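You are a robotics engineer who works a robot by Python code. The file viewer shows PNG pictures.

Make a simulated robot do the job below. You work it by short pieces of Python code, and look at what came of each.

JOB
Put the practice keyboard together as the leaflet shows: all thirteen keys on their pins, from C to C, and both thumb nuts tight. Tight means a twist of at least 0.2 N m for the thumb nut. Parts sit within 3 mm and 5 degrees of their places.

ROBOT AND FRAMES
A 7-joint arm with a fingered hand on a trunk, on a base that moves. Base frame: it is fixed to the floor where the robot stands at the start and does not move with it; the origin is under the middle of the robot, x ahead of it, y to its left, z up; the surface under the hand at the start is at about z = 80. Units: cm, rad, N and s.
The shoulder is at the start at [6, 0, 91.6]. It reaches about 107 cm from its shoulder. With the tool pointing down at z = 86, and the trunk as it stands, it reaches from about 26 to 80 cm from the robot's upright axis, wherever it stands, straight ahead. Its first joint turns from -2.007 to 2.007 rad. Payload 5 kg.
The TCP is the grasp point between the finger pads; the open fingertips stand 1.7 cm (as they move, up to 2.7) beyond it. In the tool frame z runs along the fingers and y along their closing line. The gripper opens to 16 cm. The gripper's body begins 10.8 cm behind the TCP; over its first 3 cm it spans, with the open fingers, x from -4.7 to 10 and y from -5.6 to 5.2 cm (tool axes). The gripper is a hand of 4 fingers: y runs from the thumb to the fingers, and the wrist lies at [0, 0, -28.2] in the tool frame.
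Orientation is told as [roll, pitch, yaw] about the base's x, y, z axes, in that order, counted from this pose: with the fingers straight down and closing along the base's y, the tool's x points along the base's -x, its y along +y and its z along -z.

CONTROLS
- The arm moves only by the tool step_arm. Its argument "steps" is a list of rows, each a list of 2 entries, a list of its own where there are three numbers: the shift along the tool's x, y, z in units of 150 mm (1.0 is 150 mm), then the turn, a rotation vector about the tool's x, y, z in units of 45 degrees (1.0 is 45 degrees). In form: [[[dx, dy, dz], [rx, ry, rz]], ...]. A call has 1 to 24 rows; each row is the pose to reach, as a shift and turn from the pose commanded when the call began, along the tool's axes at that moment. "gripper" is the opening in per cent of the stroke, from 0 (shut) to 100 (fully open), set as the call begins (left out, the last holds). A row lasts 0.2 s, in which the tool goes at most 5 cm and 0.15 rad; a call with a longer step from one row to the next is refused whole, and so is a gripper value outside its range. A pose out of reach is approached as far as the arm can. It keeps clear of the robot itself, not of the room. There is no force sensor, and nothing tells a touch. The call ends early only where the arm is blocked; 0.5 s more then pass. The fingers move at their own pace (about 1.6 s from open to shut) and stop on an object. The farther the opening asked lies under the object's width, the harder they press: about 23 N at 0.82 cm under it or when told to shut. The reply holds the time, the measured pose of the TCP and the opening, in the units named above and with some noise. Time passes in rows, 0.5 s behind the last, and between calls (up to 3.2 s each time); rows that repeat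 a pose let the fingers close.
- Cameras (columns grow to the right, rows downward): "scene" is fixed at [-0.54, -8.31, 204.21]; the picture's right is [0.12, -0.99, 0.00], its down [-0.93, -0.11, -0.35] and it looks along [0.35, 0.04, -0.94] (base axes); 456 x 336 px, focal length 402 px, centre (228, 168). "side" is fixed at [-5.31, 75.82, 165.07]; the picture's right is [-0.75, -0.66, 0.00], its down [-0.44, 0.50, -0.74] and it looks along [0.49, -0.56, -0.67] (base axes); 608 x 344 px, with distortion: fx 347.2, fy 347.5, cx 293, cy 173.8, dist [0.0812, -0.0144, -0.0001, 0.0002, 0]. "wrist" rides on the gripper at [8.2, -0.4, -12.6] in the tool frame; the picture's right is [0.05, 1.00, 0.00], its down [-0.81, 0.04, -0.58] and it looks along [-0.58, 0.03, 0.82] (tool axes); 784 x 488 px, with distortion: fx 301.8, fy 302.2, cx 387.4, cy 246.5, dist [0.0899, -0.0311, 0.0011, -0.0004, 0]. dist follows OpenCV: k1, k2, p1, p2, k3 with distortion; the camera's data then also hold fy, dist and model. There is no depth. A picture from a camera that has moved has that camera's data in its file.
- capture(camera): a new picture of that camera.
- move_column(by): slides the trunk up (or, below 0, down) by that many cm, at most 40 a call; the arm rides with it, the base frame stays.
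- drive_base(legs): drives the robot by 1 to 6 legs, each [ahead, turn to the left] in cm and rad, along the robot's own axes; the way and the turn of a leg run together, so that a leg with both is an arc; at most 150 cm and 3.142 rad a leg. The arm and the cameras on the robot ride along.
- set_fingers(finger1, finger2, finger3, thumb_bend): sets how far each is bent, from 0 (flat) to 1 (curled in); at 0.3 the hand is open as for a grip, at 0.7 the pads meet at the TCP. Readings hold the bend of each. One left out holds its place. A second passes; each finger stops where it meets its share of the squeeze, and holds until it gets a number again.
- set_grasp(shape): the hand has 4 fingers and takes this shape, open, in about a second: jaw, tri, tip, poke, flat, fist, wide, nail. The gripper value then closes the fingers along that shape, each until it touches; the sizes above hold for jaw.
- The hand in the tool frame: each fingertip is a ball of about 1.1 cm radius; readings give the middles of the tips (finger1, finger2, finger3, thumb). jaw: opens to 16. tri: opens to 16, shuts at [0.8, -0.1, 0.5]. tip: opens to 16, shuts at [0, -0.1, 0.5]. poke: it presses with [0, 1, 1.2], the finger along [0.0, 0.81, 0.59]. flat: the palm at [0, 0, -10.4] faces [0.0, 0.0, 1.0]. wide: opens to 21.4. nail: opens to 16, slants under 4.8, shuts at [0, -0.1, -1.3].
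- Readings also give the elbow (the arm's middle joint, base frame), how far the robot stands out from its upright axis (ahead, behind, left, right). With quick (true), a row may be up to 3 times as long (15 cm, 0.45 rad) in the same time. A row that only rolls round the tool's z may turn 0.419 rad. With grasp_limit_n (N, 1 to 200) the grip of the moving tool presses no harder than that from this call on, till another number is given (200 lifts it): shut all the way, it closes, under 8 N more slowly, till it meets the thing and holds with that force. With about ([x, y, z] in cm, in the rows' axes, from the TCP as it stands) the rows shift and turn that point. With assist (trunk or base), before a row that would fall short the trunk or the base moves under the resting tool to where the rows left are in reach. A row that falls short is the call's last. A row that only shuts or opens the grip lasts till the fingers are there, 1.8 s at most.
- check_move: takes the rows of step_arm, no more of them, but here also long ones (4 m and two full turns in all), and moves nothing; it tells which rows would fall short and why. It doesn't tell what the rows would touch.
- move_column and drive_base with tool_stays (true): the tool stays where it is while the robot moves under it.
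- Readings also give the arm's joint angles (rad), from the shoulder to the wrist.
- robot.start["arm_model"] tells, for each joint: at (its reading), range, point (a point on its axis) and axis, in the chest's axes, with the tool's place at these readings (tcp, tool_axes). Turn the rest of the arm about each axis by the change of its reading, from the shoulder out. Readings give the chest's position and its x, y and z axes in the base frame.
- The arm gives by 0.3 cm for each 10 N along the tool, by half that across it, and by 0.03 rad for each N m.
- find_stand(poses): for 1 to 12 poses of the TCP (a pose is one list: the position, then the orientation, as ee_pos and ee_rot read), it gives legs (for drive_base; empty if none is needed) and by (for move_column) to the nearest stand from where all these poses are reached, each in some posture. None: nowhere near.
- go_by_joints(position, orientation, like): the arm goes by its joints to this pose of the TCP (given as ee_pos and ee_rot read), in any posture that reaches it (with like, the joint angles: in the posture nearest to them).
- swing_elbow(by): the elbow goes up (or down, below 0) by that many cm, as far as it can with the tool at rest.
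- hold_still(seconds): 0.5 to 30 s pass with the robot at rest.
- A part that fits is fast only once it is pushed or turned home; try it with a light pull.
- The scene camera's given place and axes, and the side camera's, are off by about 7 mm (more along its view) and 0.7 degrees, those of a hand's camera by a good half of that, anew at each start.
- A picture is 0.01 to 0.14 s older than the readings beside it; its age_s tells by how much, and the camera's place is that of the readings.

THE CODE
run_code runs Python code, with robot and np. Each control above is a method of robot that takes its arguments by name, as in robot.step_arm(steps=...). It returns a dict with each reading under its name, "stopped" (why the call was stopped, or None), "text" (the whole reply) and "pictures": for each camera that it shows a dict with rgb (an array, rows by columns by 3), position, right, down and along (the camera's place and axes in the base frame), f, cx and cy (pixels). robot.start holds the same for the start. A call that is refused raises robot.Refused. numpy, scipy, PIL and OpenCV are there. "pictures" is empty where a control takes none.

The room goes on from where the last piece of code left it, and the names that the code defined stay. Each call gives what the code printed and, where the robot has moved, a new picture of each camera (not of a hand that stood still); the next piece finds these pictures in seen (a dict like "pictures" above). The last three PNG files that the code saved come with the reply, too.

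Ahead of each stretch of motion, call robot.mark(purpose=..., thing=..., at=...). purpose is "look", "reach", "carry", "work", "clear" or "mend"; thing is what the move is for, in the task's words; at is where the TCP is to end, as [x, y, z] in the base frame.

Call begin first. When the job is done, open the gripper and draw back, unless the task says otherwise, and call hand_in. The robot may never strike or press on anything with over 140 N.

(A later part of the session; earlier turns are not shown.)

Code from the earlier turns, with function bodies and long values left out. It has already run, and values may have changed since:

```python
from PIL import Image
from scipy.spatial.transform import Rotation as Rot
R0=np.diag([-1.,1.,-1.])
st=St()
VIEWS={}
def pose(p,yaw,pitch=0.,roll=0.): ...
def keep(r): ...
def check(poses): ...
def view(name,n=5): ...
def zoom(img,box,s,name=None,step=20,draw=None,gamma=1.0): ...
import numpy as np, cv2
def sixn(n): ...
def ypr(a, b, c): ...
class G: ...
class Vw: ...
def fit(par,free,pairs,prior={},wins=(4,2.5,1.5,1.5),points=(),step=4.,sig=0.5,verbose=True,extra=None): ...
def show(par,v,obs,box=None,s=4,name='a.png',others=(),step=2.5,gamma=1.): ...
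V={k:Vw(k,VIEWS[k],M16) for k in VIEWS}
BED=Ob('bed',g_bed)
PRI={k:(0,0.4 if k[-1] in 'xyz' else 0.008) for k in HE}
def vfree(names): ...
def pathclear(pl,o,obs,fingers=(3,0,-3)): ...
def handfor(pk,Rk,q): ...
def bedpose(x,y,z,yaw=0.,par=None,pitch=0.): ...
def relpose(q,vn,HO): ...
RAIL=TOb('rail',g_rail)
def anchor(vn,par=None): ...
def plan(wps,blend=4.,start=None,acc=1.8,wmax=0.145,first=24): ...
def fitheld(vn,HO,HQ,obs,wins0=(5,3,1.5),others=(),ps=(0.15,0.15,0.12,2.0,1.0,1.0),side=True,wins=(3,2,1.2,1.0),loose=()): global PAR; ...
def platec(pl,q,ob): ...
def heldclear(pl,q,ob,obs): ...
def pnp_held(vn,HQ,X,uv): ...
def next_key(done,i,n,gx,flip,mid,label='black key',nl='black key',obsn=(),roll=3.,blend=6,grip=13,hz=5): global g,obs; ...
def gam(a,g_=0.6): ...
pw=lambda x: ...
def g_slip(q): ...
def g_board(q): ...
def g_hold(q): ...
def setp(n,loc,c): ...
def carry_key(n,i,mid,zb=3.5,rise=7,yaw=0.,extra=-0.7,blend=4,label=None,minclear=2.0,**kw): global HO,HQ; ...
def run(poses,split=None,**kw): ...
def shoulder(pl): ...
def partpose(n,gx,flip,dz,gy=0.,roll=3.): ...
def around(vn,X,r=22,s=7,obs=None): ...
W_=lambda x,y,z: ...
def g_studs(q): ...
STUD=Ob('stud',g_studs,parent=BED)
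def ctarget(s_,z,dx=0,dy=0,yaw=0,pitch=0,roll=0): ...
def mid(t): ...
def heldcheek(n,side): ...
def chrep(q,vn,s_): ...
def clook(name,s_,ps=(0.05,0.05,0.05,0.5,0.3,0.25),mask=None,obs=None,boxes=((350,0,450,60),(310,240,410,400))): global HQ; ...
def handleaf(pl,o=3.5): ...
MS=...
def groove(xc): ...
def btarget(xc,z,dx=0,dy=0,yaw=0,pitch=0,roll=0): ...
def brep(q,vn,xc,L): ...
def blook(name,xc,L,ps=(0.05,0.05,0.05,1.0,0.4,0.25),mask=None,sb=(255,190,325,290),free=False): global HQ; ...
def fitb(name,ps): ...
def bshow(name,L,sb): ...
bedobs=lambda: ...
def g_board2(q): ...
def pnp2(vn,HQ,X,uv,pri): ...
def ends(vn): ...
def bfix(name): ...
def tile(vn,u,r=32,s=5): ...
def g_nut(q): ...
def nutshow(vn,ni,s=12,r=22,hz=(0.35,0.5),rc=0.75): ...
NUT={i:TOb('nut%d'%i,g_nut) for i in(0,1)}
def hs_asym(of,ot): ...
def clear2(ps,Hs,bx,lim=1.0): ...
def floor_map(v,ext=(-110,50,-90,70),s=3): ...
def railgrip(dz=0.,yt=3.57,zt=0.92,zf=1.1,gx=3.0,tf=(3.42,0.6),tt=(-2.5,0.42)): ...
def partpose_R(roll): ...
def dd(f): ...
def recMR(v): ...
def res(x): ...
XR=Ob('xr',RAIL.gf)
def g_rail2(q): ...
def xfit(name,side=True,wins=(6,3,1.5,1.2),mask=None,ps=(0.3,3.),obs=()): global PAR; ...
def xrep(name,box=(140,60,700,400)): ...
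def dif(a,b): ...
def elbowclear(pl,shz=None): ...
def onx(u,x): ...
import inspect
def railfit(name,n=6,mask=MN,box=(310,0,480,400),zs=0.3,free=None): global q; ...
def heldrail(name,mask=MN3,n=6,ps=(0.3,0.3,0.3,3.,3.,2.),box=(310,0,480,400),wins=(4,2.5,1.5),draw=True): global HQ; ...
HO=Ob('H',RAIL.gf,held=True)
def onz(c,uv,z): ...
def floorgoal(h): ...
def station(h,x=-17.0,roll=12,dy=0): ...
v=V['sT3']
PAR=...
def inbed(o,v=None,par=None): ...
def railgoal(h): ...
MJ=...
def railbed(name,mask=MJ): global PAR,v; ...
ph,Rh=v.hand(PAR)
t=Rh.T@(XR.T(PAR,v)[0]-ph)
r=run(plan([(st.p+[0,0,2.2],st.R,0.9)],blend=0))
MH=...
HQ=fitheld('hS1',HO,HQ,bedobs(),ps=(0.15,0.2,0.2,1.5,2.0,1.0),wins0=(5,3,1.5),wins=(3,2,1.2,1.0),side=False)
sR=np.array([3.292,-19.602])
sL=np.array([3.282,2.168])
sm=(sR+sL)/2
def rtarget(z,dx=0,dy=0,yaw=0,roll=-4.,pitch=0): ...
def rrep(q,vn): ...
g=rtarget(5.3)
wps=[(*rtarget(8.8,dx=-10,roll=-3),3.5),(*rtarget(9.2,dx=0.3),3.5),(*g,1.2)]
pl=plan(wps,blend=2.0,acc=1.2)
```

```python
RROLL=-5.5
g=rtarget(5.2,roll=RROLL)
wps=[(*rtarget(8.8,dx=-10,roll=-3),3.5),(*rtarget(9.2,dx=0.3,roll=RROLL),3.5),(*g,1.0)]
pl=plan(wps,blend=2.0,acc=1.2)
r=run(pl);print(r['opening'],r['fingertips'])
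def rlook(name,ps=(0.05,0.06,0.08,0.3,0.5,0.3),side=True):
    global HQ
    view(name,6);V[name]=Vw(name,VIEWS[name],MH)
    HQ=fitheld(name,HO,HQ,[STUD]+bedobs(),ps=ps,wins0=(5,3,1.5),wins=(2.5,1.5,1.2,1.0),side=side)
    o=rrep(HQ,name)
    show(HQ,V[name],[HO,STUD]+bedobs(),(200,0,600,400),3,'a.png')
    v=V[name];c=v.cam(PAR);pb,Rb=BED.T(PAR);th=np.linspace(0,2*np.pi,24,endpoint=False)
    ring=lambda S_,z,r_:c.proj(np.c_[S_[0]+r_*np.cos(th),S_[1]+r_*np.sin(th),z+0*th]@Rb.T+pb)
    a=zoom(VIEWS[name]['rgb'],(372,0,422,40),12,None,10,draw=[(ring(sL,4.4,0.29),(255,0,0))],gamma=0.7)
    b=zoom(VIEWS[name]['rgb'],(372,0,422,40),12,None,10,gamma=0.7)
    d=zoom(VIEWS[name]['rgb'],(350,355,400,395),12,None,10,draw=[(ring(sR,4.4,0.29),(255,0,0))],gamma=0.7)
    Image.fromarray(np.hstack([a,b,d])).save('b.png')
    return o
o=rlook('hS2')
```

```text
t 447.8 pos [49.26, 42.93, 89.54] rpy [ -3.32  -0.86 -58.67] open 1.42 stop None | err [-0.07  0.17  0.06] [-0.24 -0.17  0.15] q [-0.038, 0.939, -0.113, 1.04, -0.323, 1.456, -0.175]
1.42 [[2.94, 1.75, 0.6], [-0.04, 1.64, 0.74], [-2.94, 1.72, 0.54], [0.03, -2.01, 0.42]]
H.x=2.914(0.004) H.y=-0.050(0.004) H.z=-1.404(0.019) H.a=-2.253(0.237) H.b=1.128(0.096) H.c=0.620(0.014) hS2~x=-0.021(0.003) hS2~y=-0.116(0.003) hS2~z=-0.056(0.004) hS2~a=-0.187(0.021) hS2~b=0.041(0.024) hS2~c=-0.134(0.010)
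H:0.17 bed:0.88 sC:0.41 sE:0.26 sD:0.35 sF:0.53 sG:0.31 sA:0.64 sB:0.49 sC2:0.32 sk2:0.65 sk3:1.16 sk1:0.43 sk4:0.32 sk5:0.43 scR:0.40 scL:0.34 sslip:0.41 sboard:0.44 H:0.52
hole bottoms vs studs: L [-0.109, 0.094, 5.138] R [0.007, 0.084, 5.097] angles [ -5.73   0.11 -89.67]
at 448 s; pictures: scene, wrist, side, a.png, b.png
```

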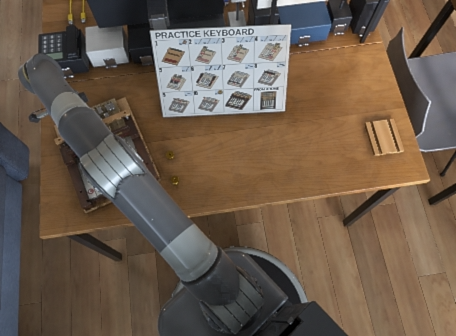

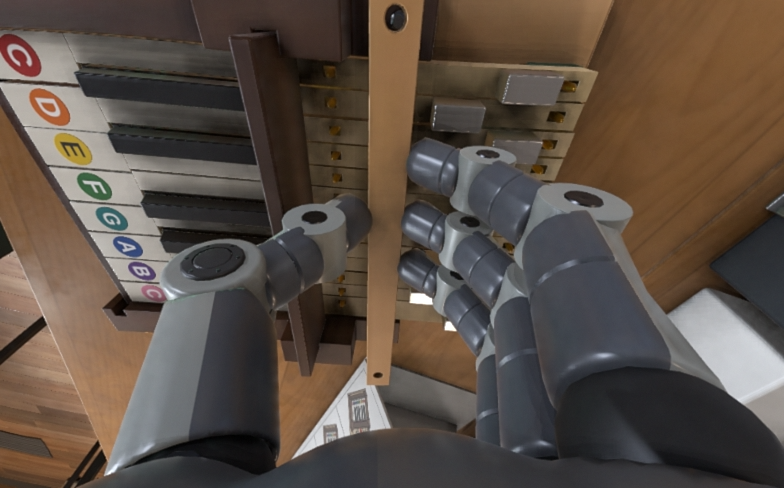

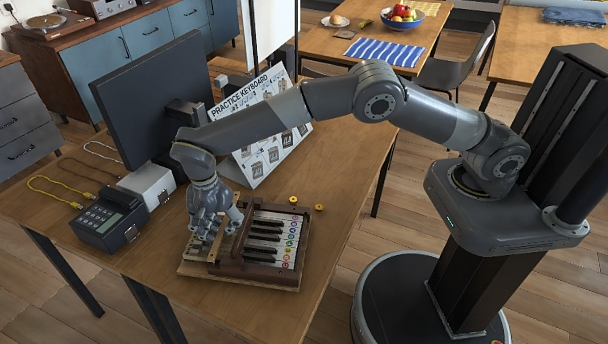

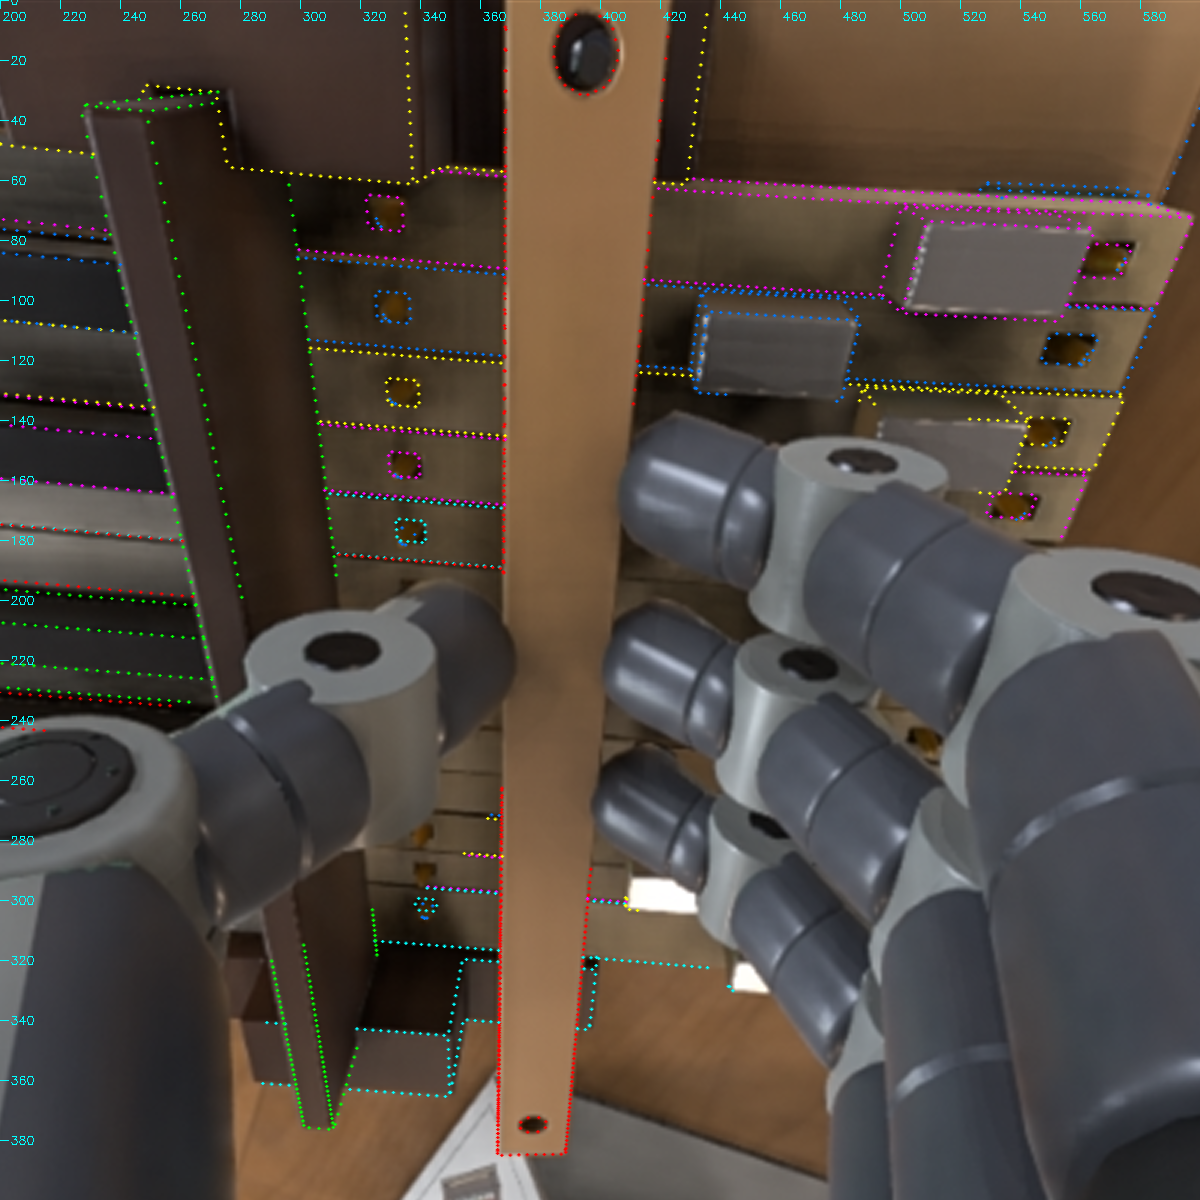

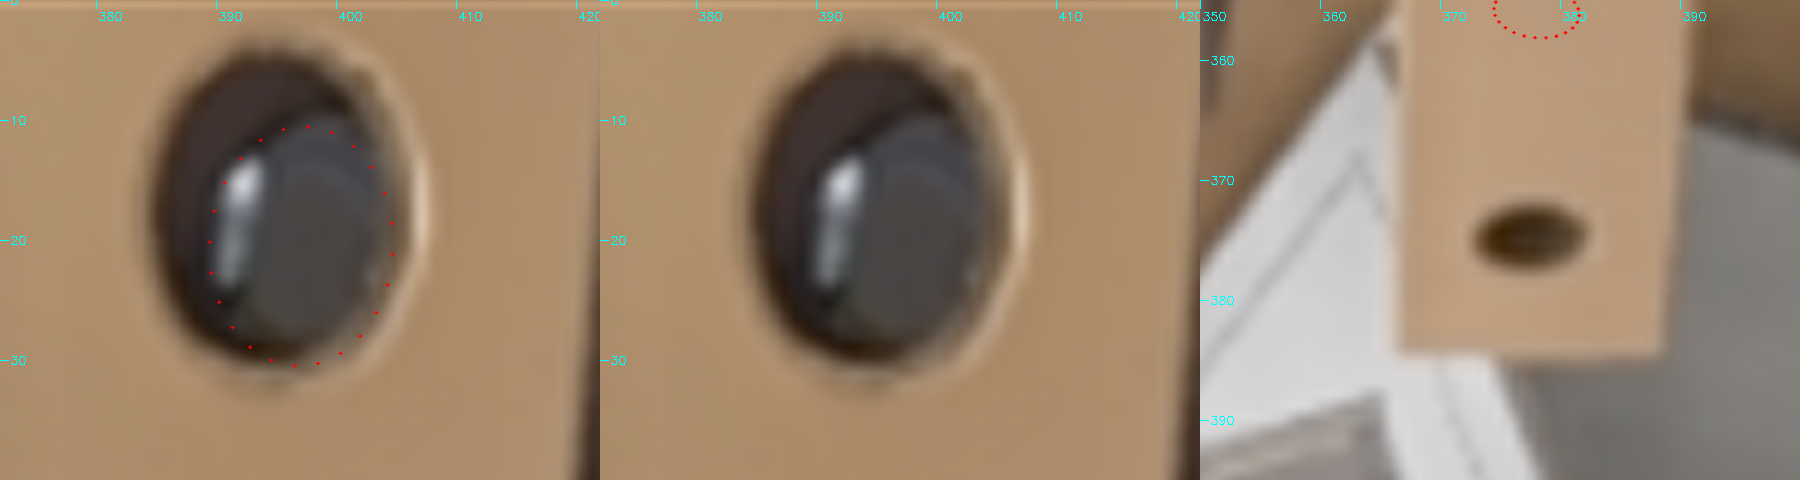

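```python
anchor('hS2')
g=rtarget(4.6,roll=RROLL)
r=run([((st.p+g[0])/2,g[1]),g]);print(r['opening'])
o=rlook('hS3')
```

```text
anchor shift [-0.066  0.061 -0.046] rot [-0.48 -0.15  0.03]
t 448.4 pos [49.39, 42.75, 89.05] rpy [ -3.21  -0.97 -59.13] open 1.42 stop None | err [ 0.03 -0.03  0.14] [ 0.17  0.07 -0.03] q [-0.035, 0.946, -0.113, 1.04, -0.318, 1.447, -0.166]
1.42
H.x=2.913(0.004) H.y=-0.049(0.004) H.z=-1.396(0.019) H.a=-2.352(0.236) H.b=1.172(0.098) H.c=0.614(0.014) hS3~x=-0.046(0.003) hS3~y=0.062(0.003) hS3~z=-0.013(0.004) hS3~a=0.001(0.019) hS3~b=0.061(0.022) hS3~c=-0.076(0.010)
H:0.16 bed:0.61 sC:0.48 sE:0.24 sD:0.37 sF:0.37 sG:0.29 sA:0.61 sB:0.43 sC2:0.34 sk2:0.44 sk3:1.16 sk1:0.52 sk4:0.33 sk5:0.50 scR:0.32 scL:0.49 sslip:0.70 sboard:0.39 H:0.56
hole bottoms vs studs: L [0.047, -0.008, 4.715] R [-0.009, -0.018, 4.622] angles [ -5.71   0.24 -90.12]
at 448 s; pictures: scene, wrist, side, a.png, b.png
```

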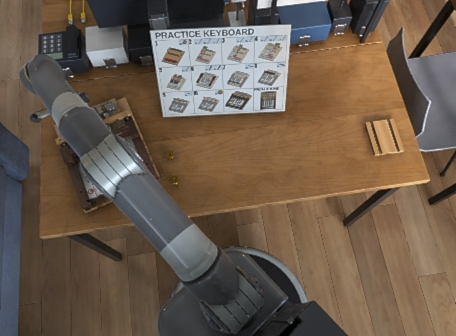

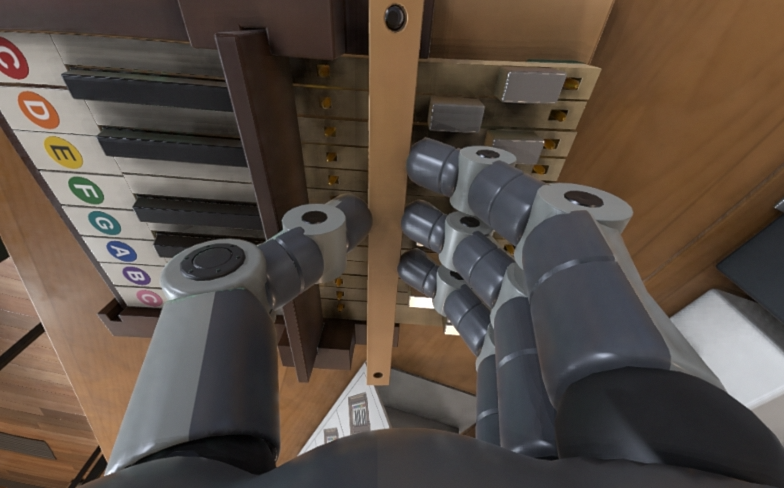

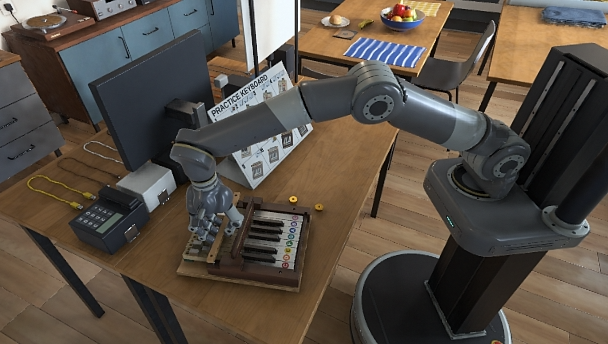

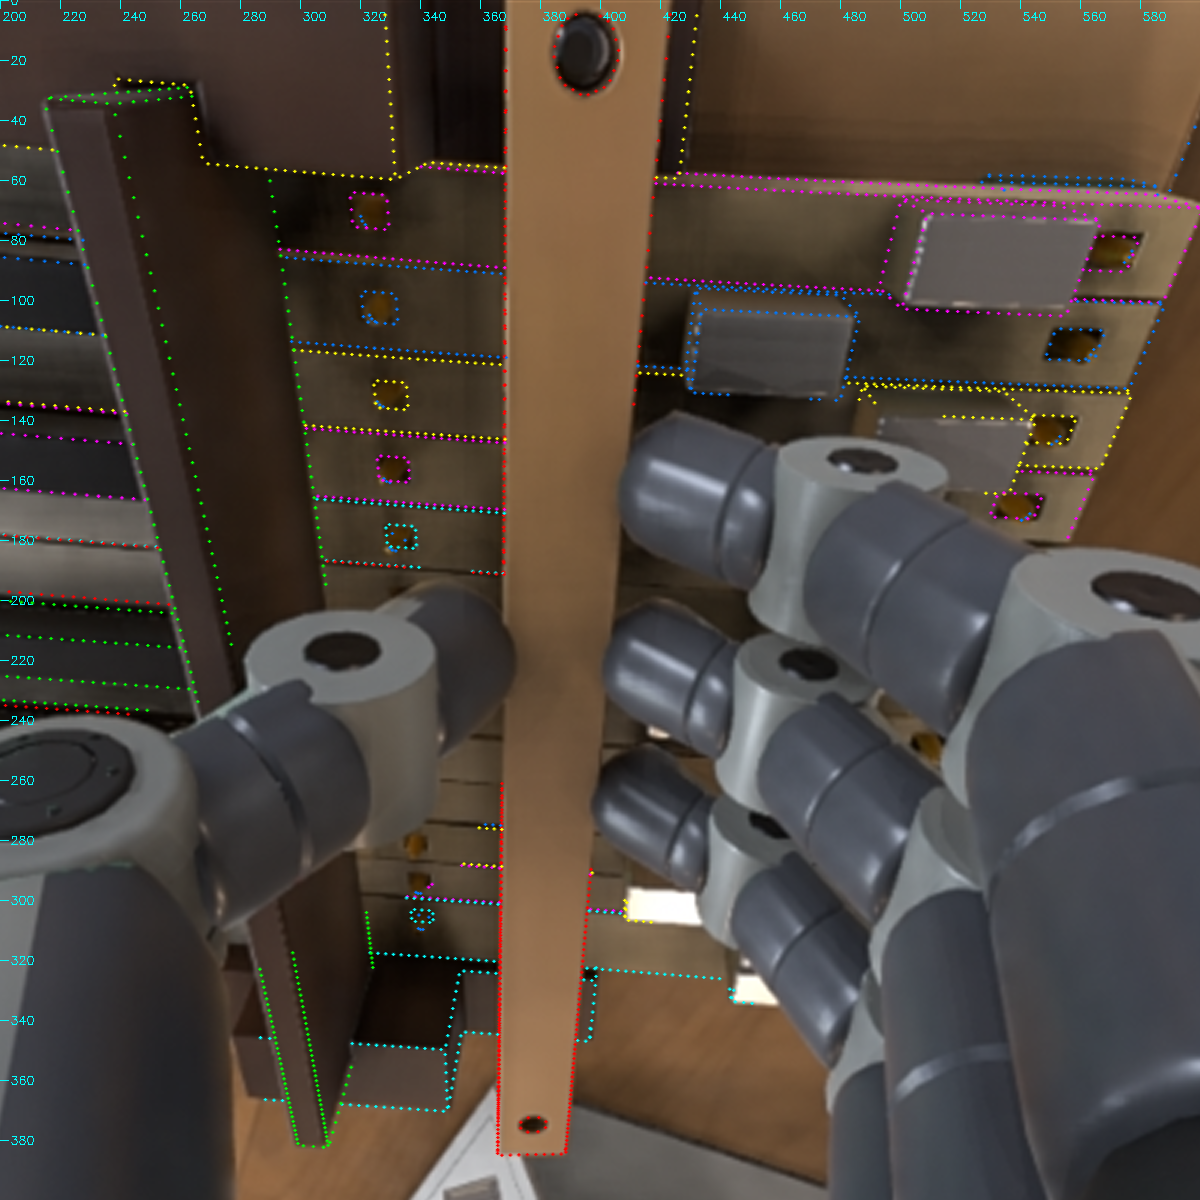

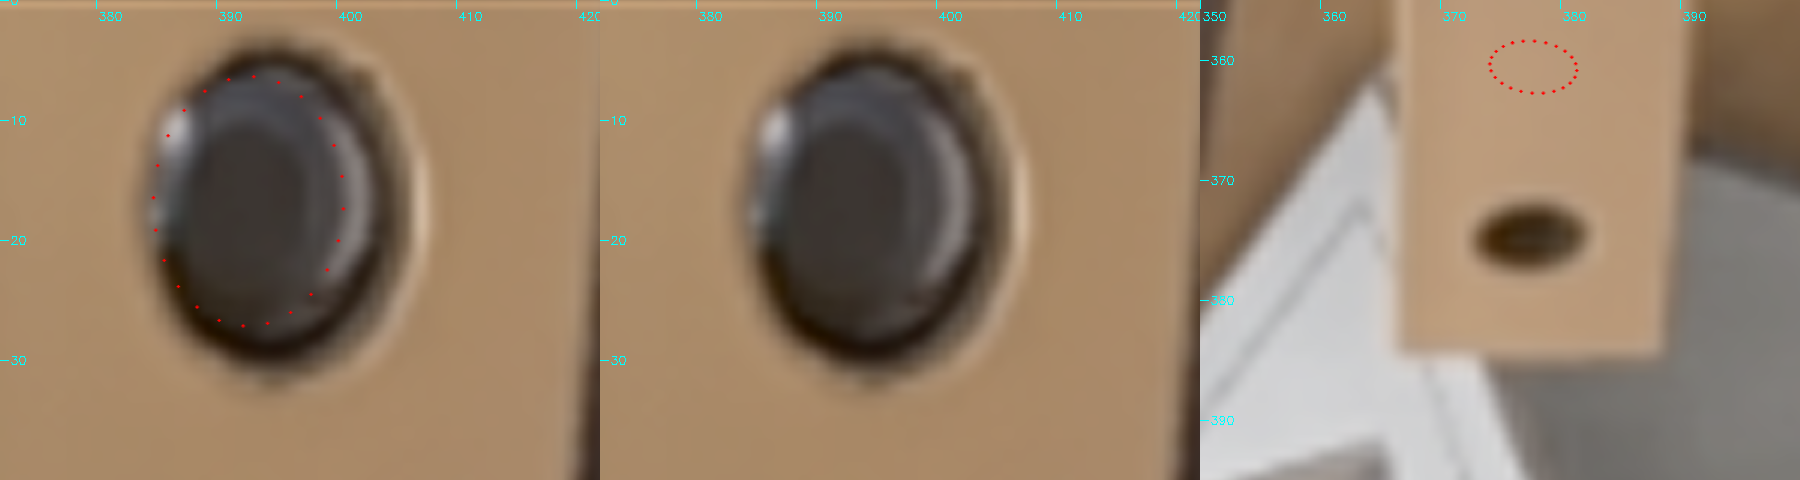

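```python
pb,Rb=BED.T(PAR)
r=run([(st.p+Rb@[-0.01,0,-z],st.R) for z in (0.25,0.5,0.72)]);print(r['opening'],r['fingertips'])
o=rlook('hS4',ps=(0.05,0.08,0.15,0.5,1.0,0.5))
```

```text
t 449.4 pos [49.41, 42.84, 88.31] rpy [ -3.27  -0.92 -59.13] open 1.42 stop None | err [0.06 0.07 0.12] [ 0.19  0.15 -0.03] q [-0.035, 0.953, -0.112, 1.045, -0.311, 1.429, -0.161]
1.42 [[2.94, 1.75, 0.6], [-0.04, 1.64, 0.74], [-2.94, 1.72, 0.54], [0.03, -2.01, 0.42]]
H.x=2.909(0.004) H.y=-0.050(0.005) H.z=-1.416(0.017) H.a=-2.445(0.301) H.b=1.099(0.087) H.c=0.655(0.014) hS4~x=-0.009(0.003) hS4~y=-0.035(0.002) hS4~z=-0.084(0.004) hS4~a=-0.199(0.018) hS4~b=0.058(0.022) hS4~c=-0.151(0.010)
H:0.16 bed:0.73 sC:0.44 sE:0.32 sD:0.35 sF:0.41 sG:0.30 sA:0.61 sB:0.39 sC2:0.23 sk2:0.53 sk3:0.82 sk1:0.46 sk4:0.35 sk5:0.43 scR:0.36 scL:0.41 sslip:0.65 sboard:0.45 H:0.21
hole bottoms vs studs: L [0.06, -0.086, 3.883] R [-0.007, -0.096, 3.848] angles [-5.910e+00  9.000e-02 -9.015e+01]
at 449 s; pictures: scene, wrist, side, a.png, b.png
```

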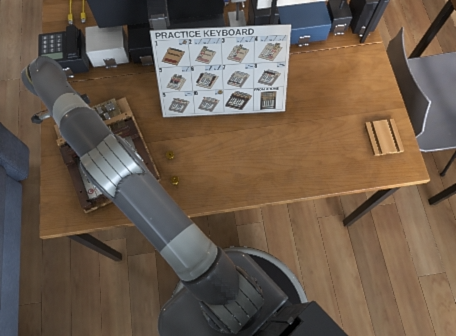

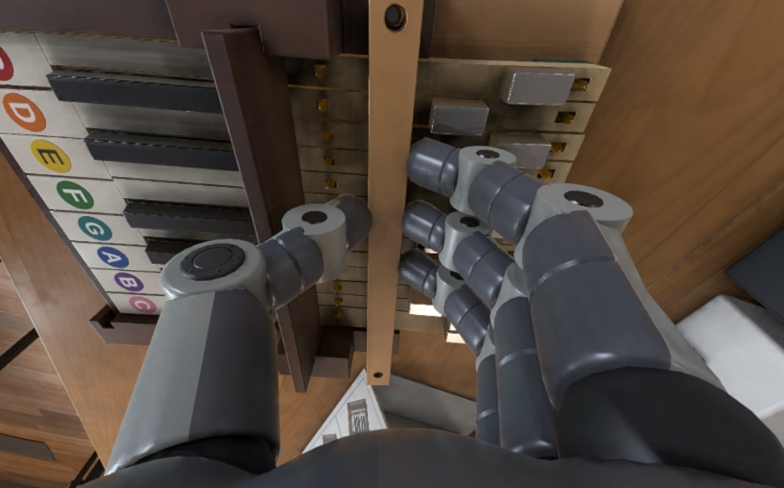

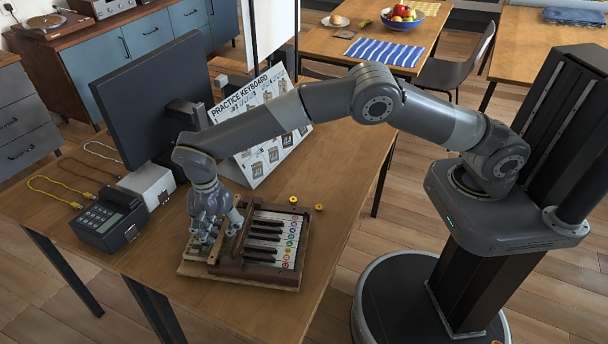

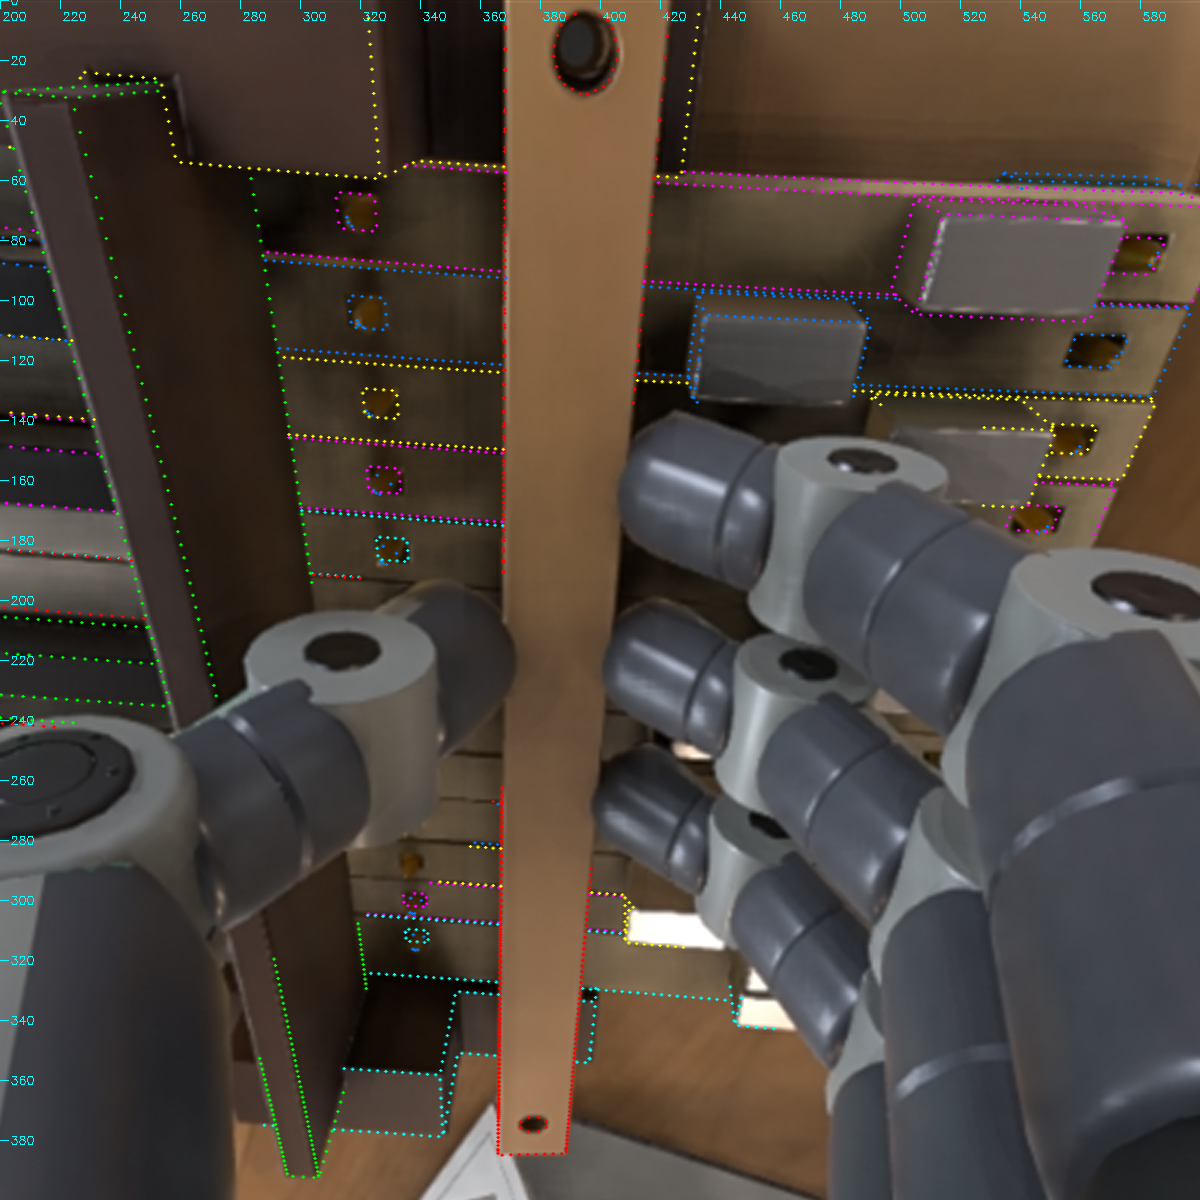

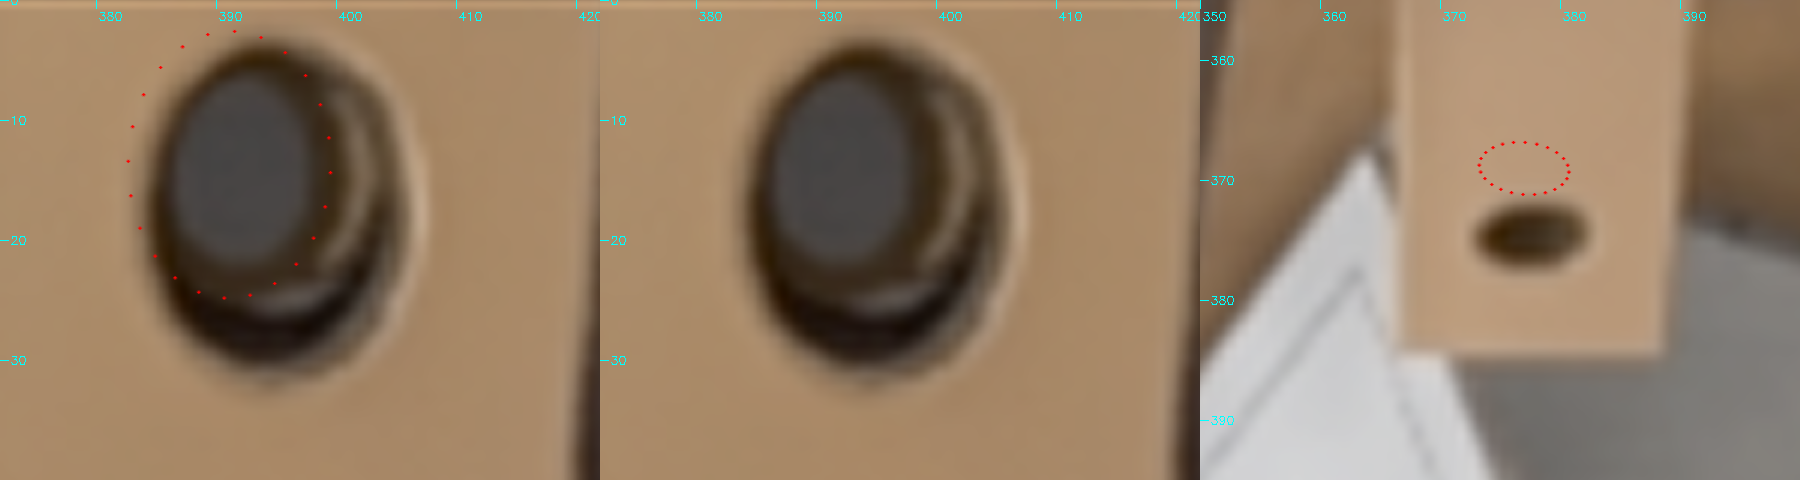

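```python
robot.mark(purpose='clear',thing='stop rail',at=[float(a) for a in st.p+[0,0,5]])
r=run([(st.p,st.R)],gripper=13.5,grasp_limit_n=200);print(r['opening'],r['fingertips'])
p,R=bedpose(sm[0],sm[1],2.09);PAR.update({'xr.x':p[0],'xr.y':p[1],'xr.z':p[2],'xr.a':0.,'xr.b':0.,'xr.c':PAR['bed.c']+np.pi/2})
view('hS5',6);V['hS5']=Vw('hS5',VIEWS['hS5'],MJ);v=V['hS5']
PAR,sd=fit(PAR,vfree(['hS5']),[(v,bedobs(),[XR])],PRI,wins=(5,3,1.5),verbose=False)
show(PAR,v,[XR,STUD]+bedobs(),(200,0,600,400),3,'a.png')
```

```text
t 450.7 pos [49.4, 42.84, 88.34] rpy [ -3.21  -0.92 -59.13] open 1.98 stop None | err [0.05 0.07 0.15] [ 0.22  0.1  -0.03] q [-0.035, 0.953, -0.112, 1.045, -0.311, 1.429, -0.161]
1.98 [[3.01, 2.04, 0.61], [0.02, 2.09, 0.7], [-3.02, 1.94, 0.6], [0.02, -2.35, 0.4]]
at 451 s; pictures: scene, wrist, side, a.png
```

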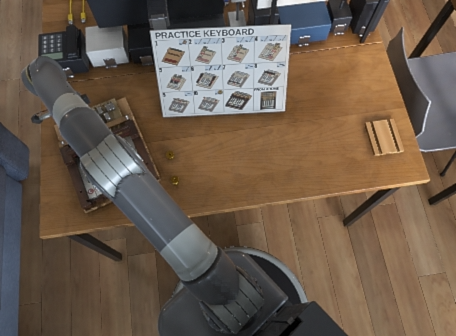

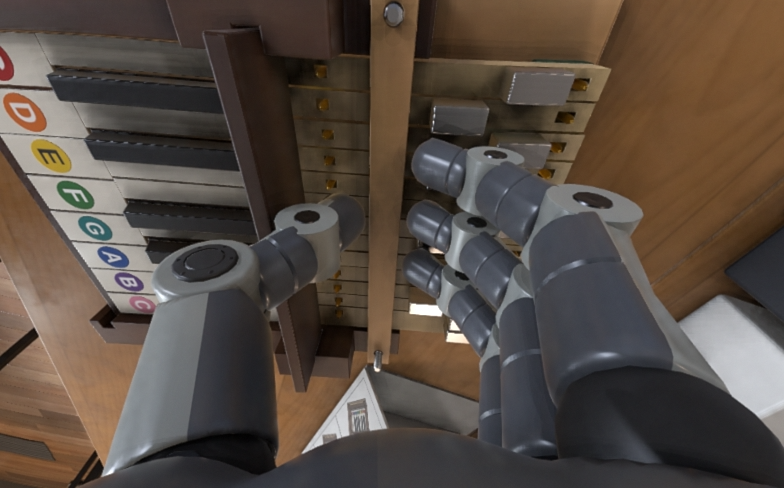

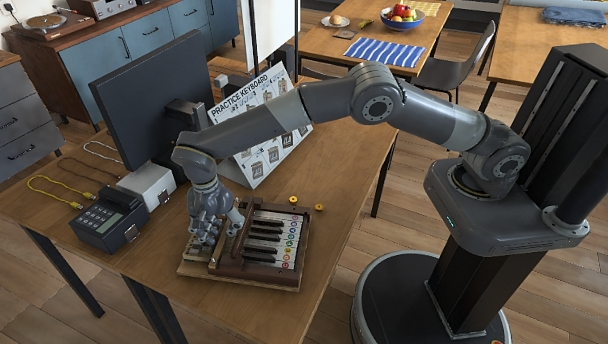

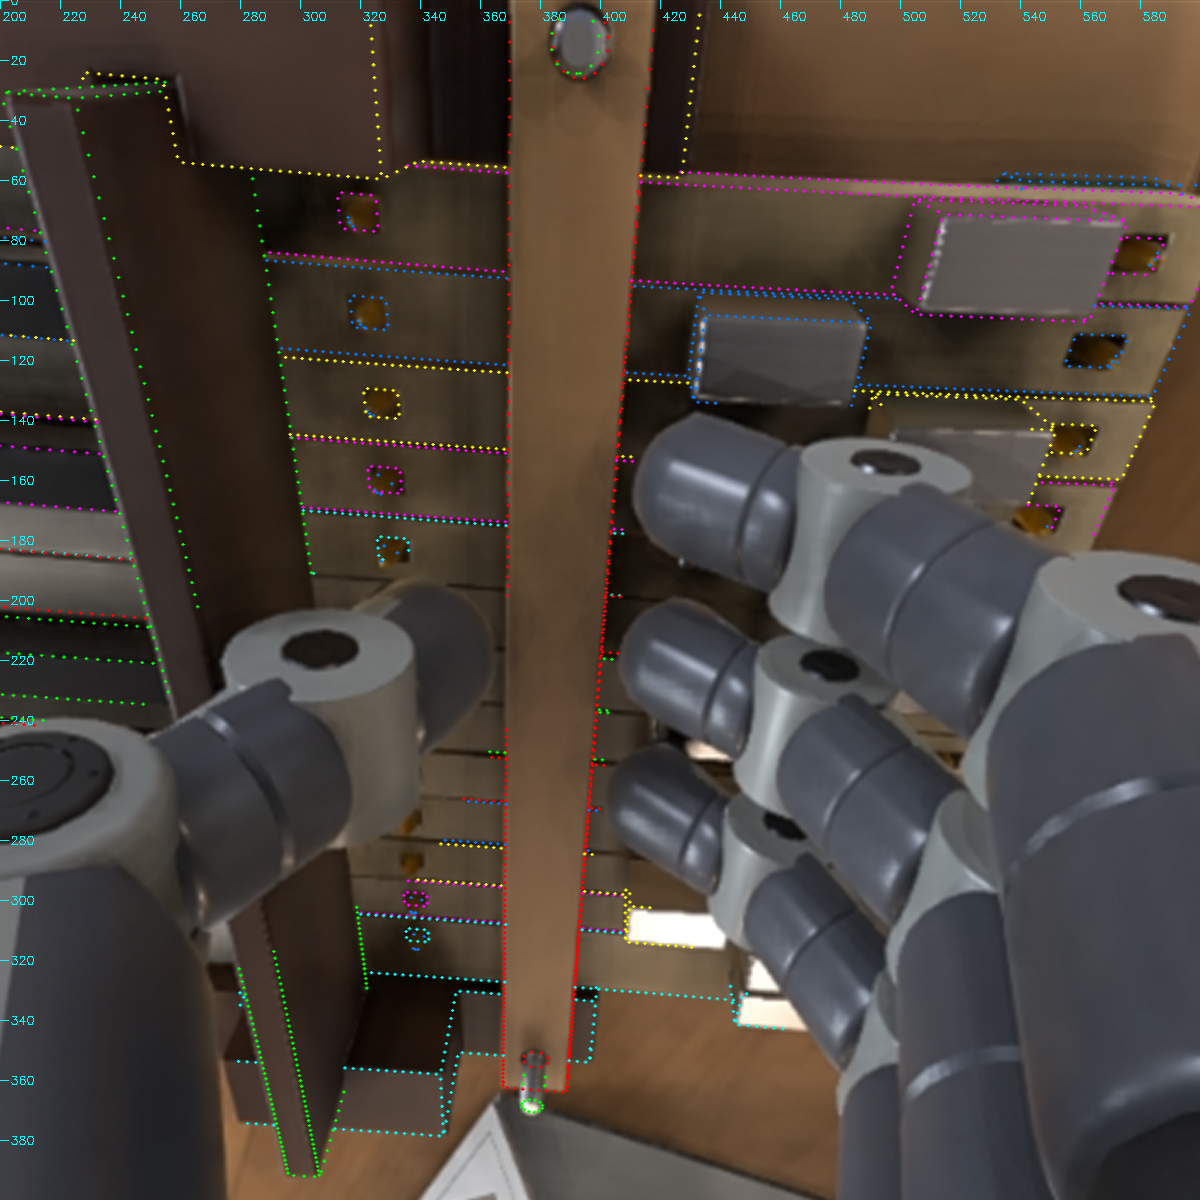

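```python
ks=list(VIEWS);print(ks[ks.index('fR')-14:ks.index('fR')+1])
print([ (k,VIEWS[k].get('r',{}).get('time')) for k in ks[ks.index('fR')-14:ks.index('fR')+1]])
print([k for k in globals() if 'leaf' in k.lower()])
import os;print(os.getcwd(),sorted(os.listdir('.'))[:80])
```

```text
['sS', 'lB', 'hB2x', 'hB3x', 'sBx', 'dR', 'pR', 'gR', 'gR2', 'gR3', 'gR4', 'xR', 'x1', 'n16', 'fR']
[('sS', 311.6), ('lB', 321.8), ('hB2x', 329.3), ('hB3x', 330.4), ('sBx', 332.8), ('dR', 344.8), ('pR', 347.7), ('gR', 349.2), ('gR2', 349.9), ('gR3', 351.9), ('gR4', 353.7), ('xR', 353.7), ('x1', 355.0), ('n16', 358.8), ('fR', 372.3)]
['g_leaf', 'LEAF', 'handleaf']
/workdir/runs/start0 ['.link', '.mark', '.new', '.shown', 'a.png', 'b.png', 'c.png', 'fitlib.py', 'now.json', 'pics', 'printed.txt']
at 451 s; pictures: none, as the robot has not moved
```

```python
def unwarp(vn,pk,Rk,L=12.27,W=1.1,s=50,z=0.95):
    v=V[vn] if vn in V else Vw(vn,VIEWS[vn],MS);c=v.cam(PAR)
    xs=np.arange(-L,L,1/s);ys=np.arange(W,-W,-1/s);X,Y=np.meshgrid(xs,ys)
    uv=c.proj(np.c_[X.ravel(),Y.ravel(),np.full(X.size,z)]@Rk.T+pk).reshape(*X.shape,2).astype(np.float32)
    return cv2.remap(VIEWS[vn]['rgb'].astype(np.float32),uv[...,0],uv[...,1],cv2.INTER_CUBIC)
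def enh(a):
    g=a.mean(2);c=g[30:-30];m=cv2.GaussianBlur(c.mean(0)[None],(0,0),60)[0]
    return np.clip(128+(g/np.maximum(m,1)-1)*1500,0,255).astype(np.uint8)
rows=[]
for vn in ['dR','pR']:
    rows.append(enh(unwarp(vn,*RAIL.T(PAR))))
rows.append(enh(unwarp('fR3',np.array([57.129,31.379,0.099]),ypr(0,0,np.radians(72.384)))))
rows.append(enh(unwarp('fP0',np.array([-0.517,30.818,-0.018]),ypr(0,0,np.radians(150.932)))))
p,R=bedpose(-16.866,-8.696,2.604,89.8);rows.append(enh(unwarp('sT4',p,R)))
rows.append(enh(unwarp('hS5',*XR.T(PAR,V['hS5']))))
Image.fromarray(np.vstack(rows)).save('a.png')
Image.fromarray(np.hstack([VIEWS['dR']['rgb'],VIEWS['pR']['rgb']])).save('b.png')
```

```text
at 451 s; pictures: a.png, b.png
```

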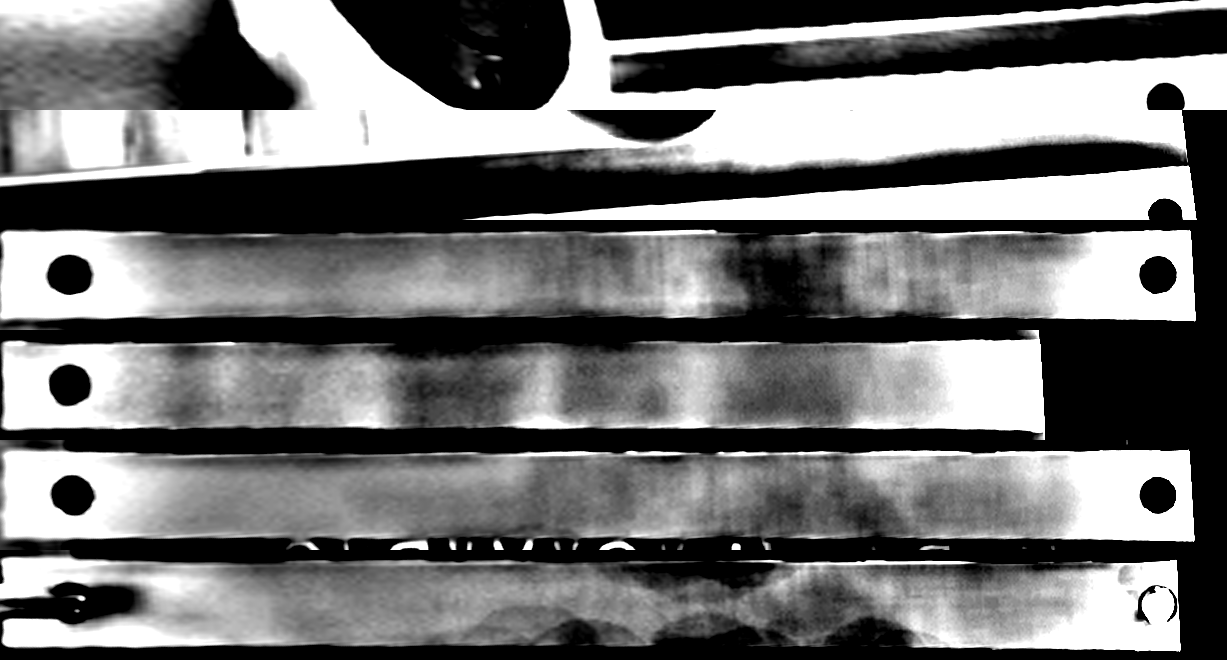

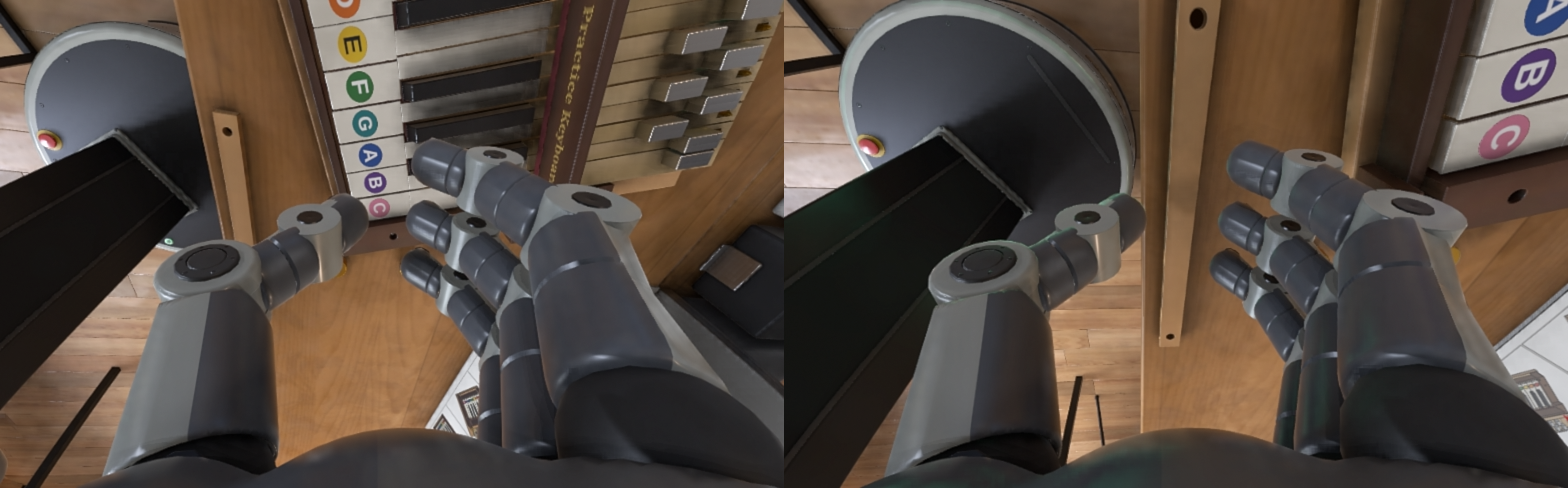

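```python
prev=None
for l in st.log:
    if 'bend' not in l: continue
    key=(l.get('shape'),tuple(np.round(np.array(l['bend'])*8)))
    if key!=prev and (l.get('shape')!='jaw' or np.ptp(l['bend'][:3])>0.06):
        print(l['time'],l.get('shape'),l['opening'],l['bend'],l['fingertips'])
    prev=key
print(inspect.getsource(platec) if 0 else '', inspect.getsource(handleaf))
for n in NUT: print(n.name,inbed(n))
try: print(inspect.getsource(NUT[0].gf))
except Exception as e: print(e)
print({k:round(v_,3) for k,v_ in PAR.items() if k.startswith('nut') or k.startswith('n0') or k.startswith('n1')})
```

```text
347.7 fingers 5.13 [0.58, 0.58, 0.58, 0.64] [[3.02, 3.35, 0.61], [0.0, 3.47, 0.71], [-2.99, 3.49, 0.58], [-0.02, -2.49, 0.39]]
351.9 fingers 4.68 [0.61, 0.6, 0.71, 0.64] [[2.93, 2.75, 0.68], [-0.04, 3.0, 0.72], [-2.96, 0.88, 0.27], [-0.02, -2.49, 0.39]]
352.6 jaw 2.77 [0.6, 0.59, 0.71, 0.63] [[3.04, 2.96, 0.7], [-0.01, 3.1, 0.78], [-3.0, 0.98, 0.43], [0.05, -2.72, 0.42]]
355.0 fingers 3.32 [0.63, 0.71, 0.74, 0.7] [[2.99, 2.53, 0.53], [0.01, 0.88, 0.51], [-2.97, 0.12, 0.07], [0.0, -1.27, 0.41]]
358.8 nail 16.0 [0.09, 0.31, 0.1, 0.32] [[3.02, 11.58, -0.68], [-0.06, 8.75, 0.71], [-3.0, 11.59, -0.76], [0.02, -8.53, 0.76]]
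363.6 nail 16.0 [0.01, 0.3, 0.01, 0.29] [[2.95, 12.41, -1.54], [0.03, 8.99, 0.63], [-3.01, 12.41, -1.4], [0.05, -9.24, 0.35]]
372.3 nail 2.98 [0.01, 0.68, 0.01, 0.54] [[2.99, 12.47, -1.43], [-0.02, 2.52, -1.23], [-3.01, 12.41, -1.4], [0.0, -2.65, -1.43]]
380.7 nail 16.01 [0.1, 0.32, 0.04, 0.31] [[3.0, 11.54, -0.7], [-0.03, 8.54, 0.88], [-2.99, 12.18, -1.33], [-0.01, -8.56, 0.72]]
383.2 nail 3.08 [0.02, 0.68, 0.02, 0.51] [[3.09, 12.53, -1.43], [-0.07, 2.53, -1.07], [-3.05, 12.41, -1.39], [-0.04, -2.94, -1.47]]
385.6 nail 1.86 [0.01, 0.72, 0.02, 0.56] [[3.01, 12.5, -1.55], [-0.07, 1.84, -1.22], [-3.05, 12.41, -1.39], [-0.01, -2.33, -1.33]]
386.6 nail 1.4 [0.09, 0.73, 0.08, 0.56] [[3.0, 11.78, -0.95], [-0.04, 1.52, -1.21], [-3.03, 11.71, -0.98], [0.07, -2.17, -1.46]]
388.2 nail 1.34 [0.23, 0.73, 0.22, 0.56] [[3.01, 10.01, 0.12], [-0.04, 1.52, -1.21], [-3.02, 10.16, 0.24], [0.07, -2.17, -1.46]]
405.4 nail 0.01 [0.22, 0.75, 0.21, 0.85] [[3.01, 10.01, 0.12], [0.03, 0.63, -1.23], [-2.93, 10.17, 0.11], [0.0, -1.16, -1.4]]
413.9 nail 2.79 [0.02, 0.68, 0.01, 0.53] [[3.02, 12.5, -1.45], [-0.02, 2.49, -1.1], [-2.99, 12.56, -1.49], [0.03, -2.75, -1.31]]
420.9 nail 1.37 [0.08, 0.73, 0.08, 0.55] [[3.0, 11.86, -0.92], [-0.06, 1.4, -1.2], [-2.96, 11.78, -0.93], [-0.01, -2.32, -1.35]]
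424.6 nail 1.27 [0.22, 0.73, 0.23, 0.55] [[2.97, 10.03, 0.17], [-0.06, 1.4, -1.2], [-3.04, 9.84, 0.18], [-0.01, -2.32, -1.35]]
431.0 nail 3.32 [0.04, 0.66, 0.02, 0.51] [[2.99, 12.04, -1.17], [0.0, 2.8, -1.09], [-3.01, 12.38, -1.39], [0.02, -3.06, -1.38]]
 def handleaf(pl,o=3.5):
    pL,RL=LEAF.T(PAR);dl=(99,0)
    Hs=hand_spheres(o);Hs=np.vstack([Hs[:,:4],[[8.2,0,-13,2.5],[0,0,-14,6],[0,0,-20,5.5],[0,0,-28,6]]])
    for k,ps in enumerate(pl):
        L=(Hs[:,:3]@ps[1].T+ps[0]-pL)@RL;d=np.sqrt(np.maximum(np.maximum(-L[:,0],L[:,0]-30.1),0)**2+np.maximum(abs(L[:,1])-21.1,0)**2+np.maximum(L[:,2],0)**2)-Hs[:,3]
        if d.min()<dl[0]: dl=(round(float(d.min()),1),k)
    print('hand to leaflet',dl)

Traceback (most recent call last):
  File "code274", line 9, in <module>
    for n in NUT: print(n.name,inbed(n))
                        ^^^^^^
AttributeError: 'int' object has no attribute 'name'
at 451 s; pictures: none, as the robot has not moved
```

```python
print(NUT); 
for k in NUT: print(k,NUT[k].name,inbed(NUT[k]),NUT[k].geo(PAR)[1])
print({k:round(v_,3) for k,v_ in PAR.items() if k.startswith(NUT[0].name[:2])})
anchor('hS5')
pb,Rb=BED.T(PAR)
pl=plan([(st.p+Rb@[0.3,0,2.5],st.R,1.2),(*pose(st.p+Rb@[-1.5,-2.5,7.0],-48),3)],blend=1.0)
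print(len(pl),pathclear(pl,2.0,bedobs()))
r=run(pl)
robot.mark(purpose='reach',thing='thumb nut',at=[38.2,12.8,81.9])
r=robot.set_grasp(shape='tip');keep(r);print(r['fingertips'],r['bend'])
```

```text
{0: <TOb object at 0x7fda6e0740f0>, 1: <TOb object at 0x7fda6e0768f0>}
0 nut0 (array([-12.943, -27.519,  -2.994]), array([  0.  ,   0.  , -31.43])) []
1 nut1 (array([-21.746, -25.525,  -2.994]), array([  0.  ,   0.  , -31.43])) []
{'nut0.x': 46.712, 'nut0.y': 15.681, 'nut0.z': 0.0, 'nut0.a': 0.0, 'nut0.b': 0.0, 'nut0.c': 0.0, 'nut1.x': 38.161, 'nut1.y': 12.793, 'nut1.z': 0.0, 'nut1.a': 0.0, 'nut1.b': 0.0, 'nut1.c': 0.0}
anchor shift [ 0.083 -0.059  0.031] rot [ 0.01  0.23 -0.2 ]
6 {'sk1': (0.47, '3'), 'sk4': (0.64, '1'), 'sk5': (0.47, '1'), 'sboard': (0.45, 'T')}
t 452.3 pos [49.46, 39.87, 95.17] rpy [  0.34   0.17 -47.9 ] open 1.97 stop None | err [ 0.    0.07 -0.05] [ 0.36 -0.14  0.1 ] q [0.007, 0.761, -0.077, 1.213, -0.33, 1.377, -0.353]
[[3.01, 11.42, -0.72], [-0.01, 8.96, 0.74], [-3.0, 11.49, -0.75], [-0.01, -8.87, 0.63]] [0.11, 0.31, 0.11, 0.31]
at 453 s; pictures: scene, wrist, side
```

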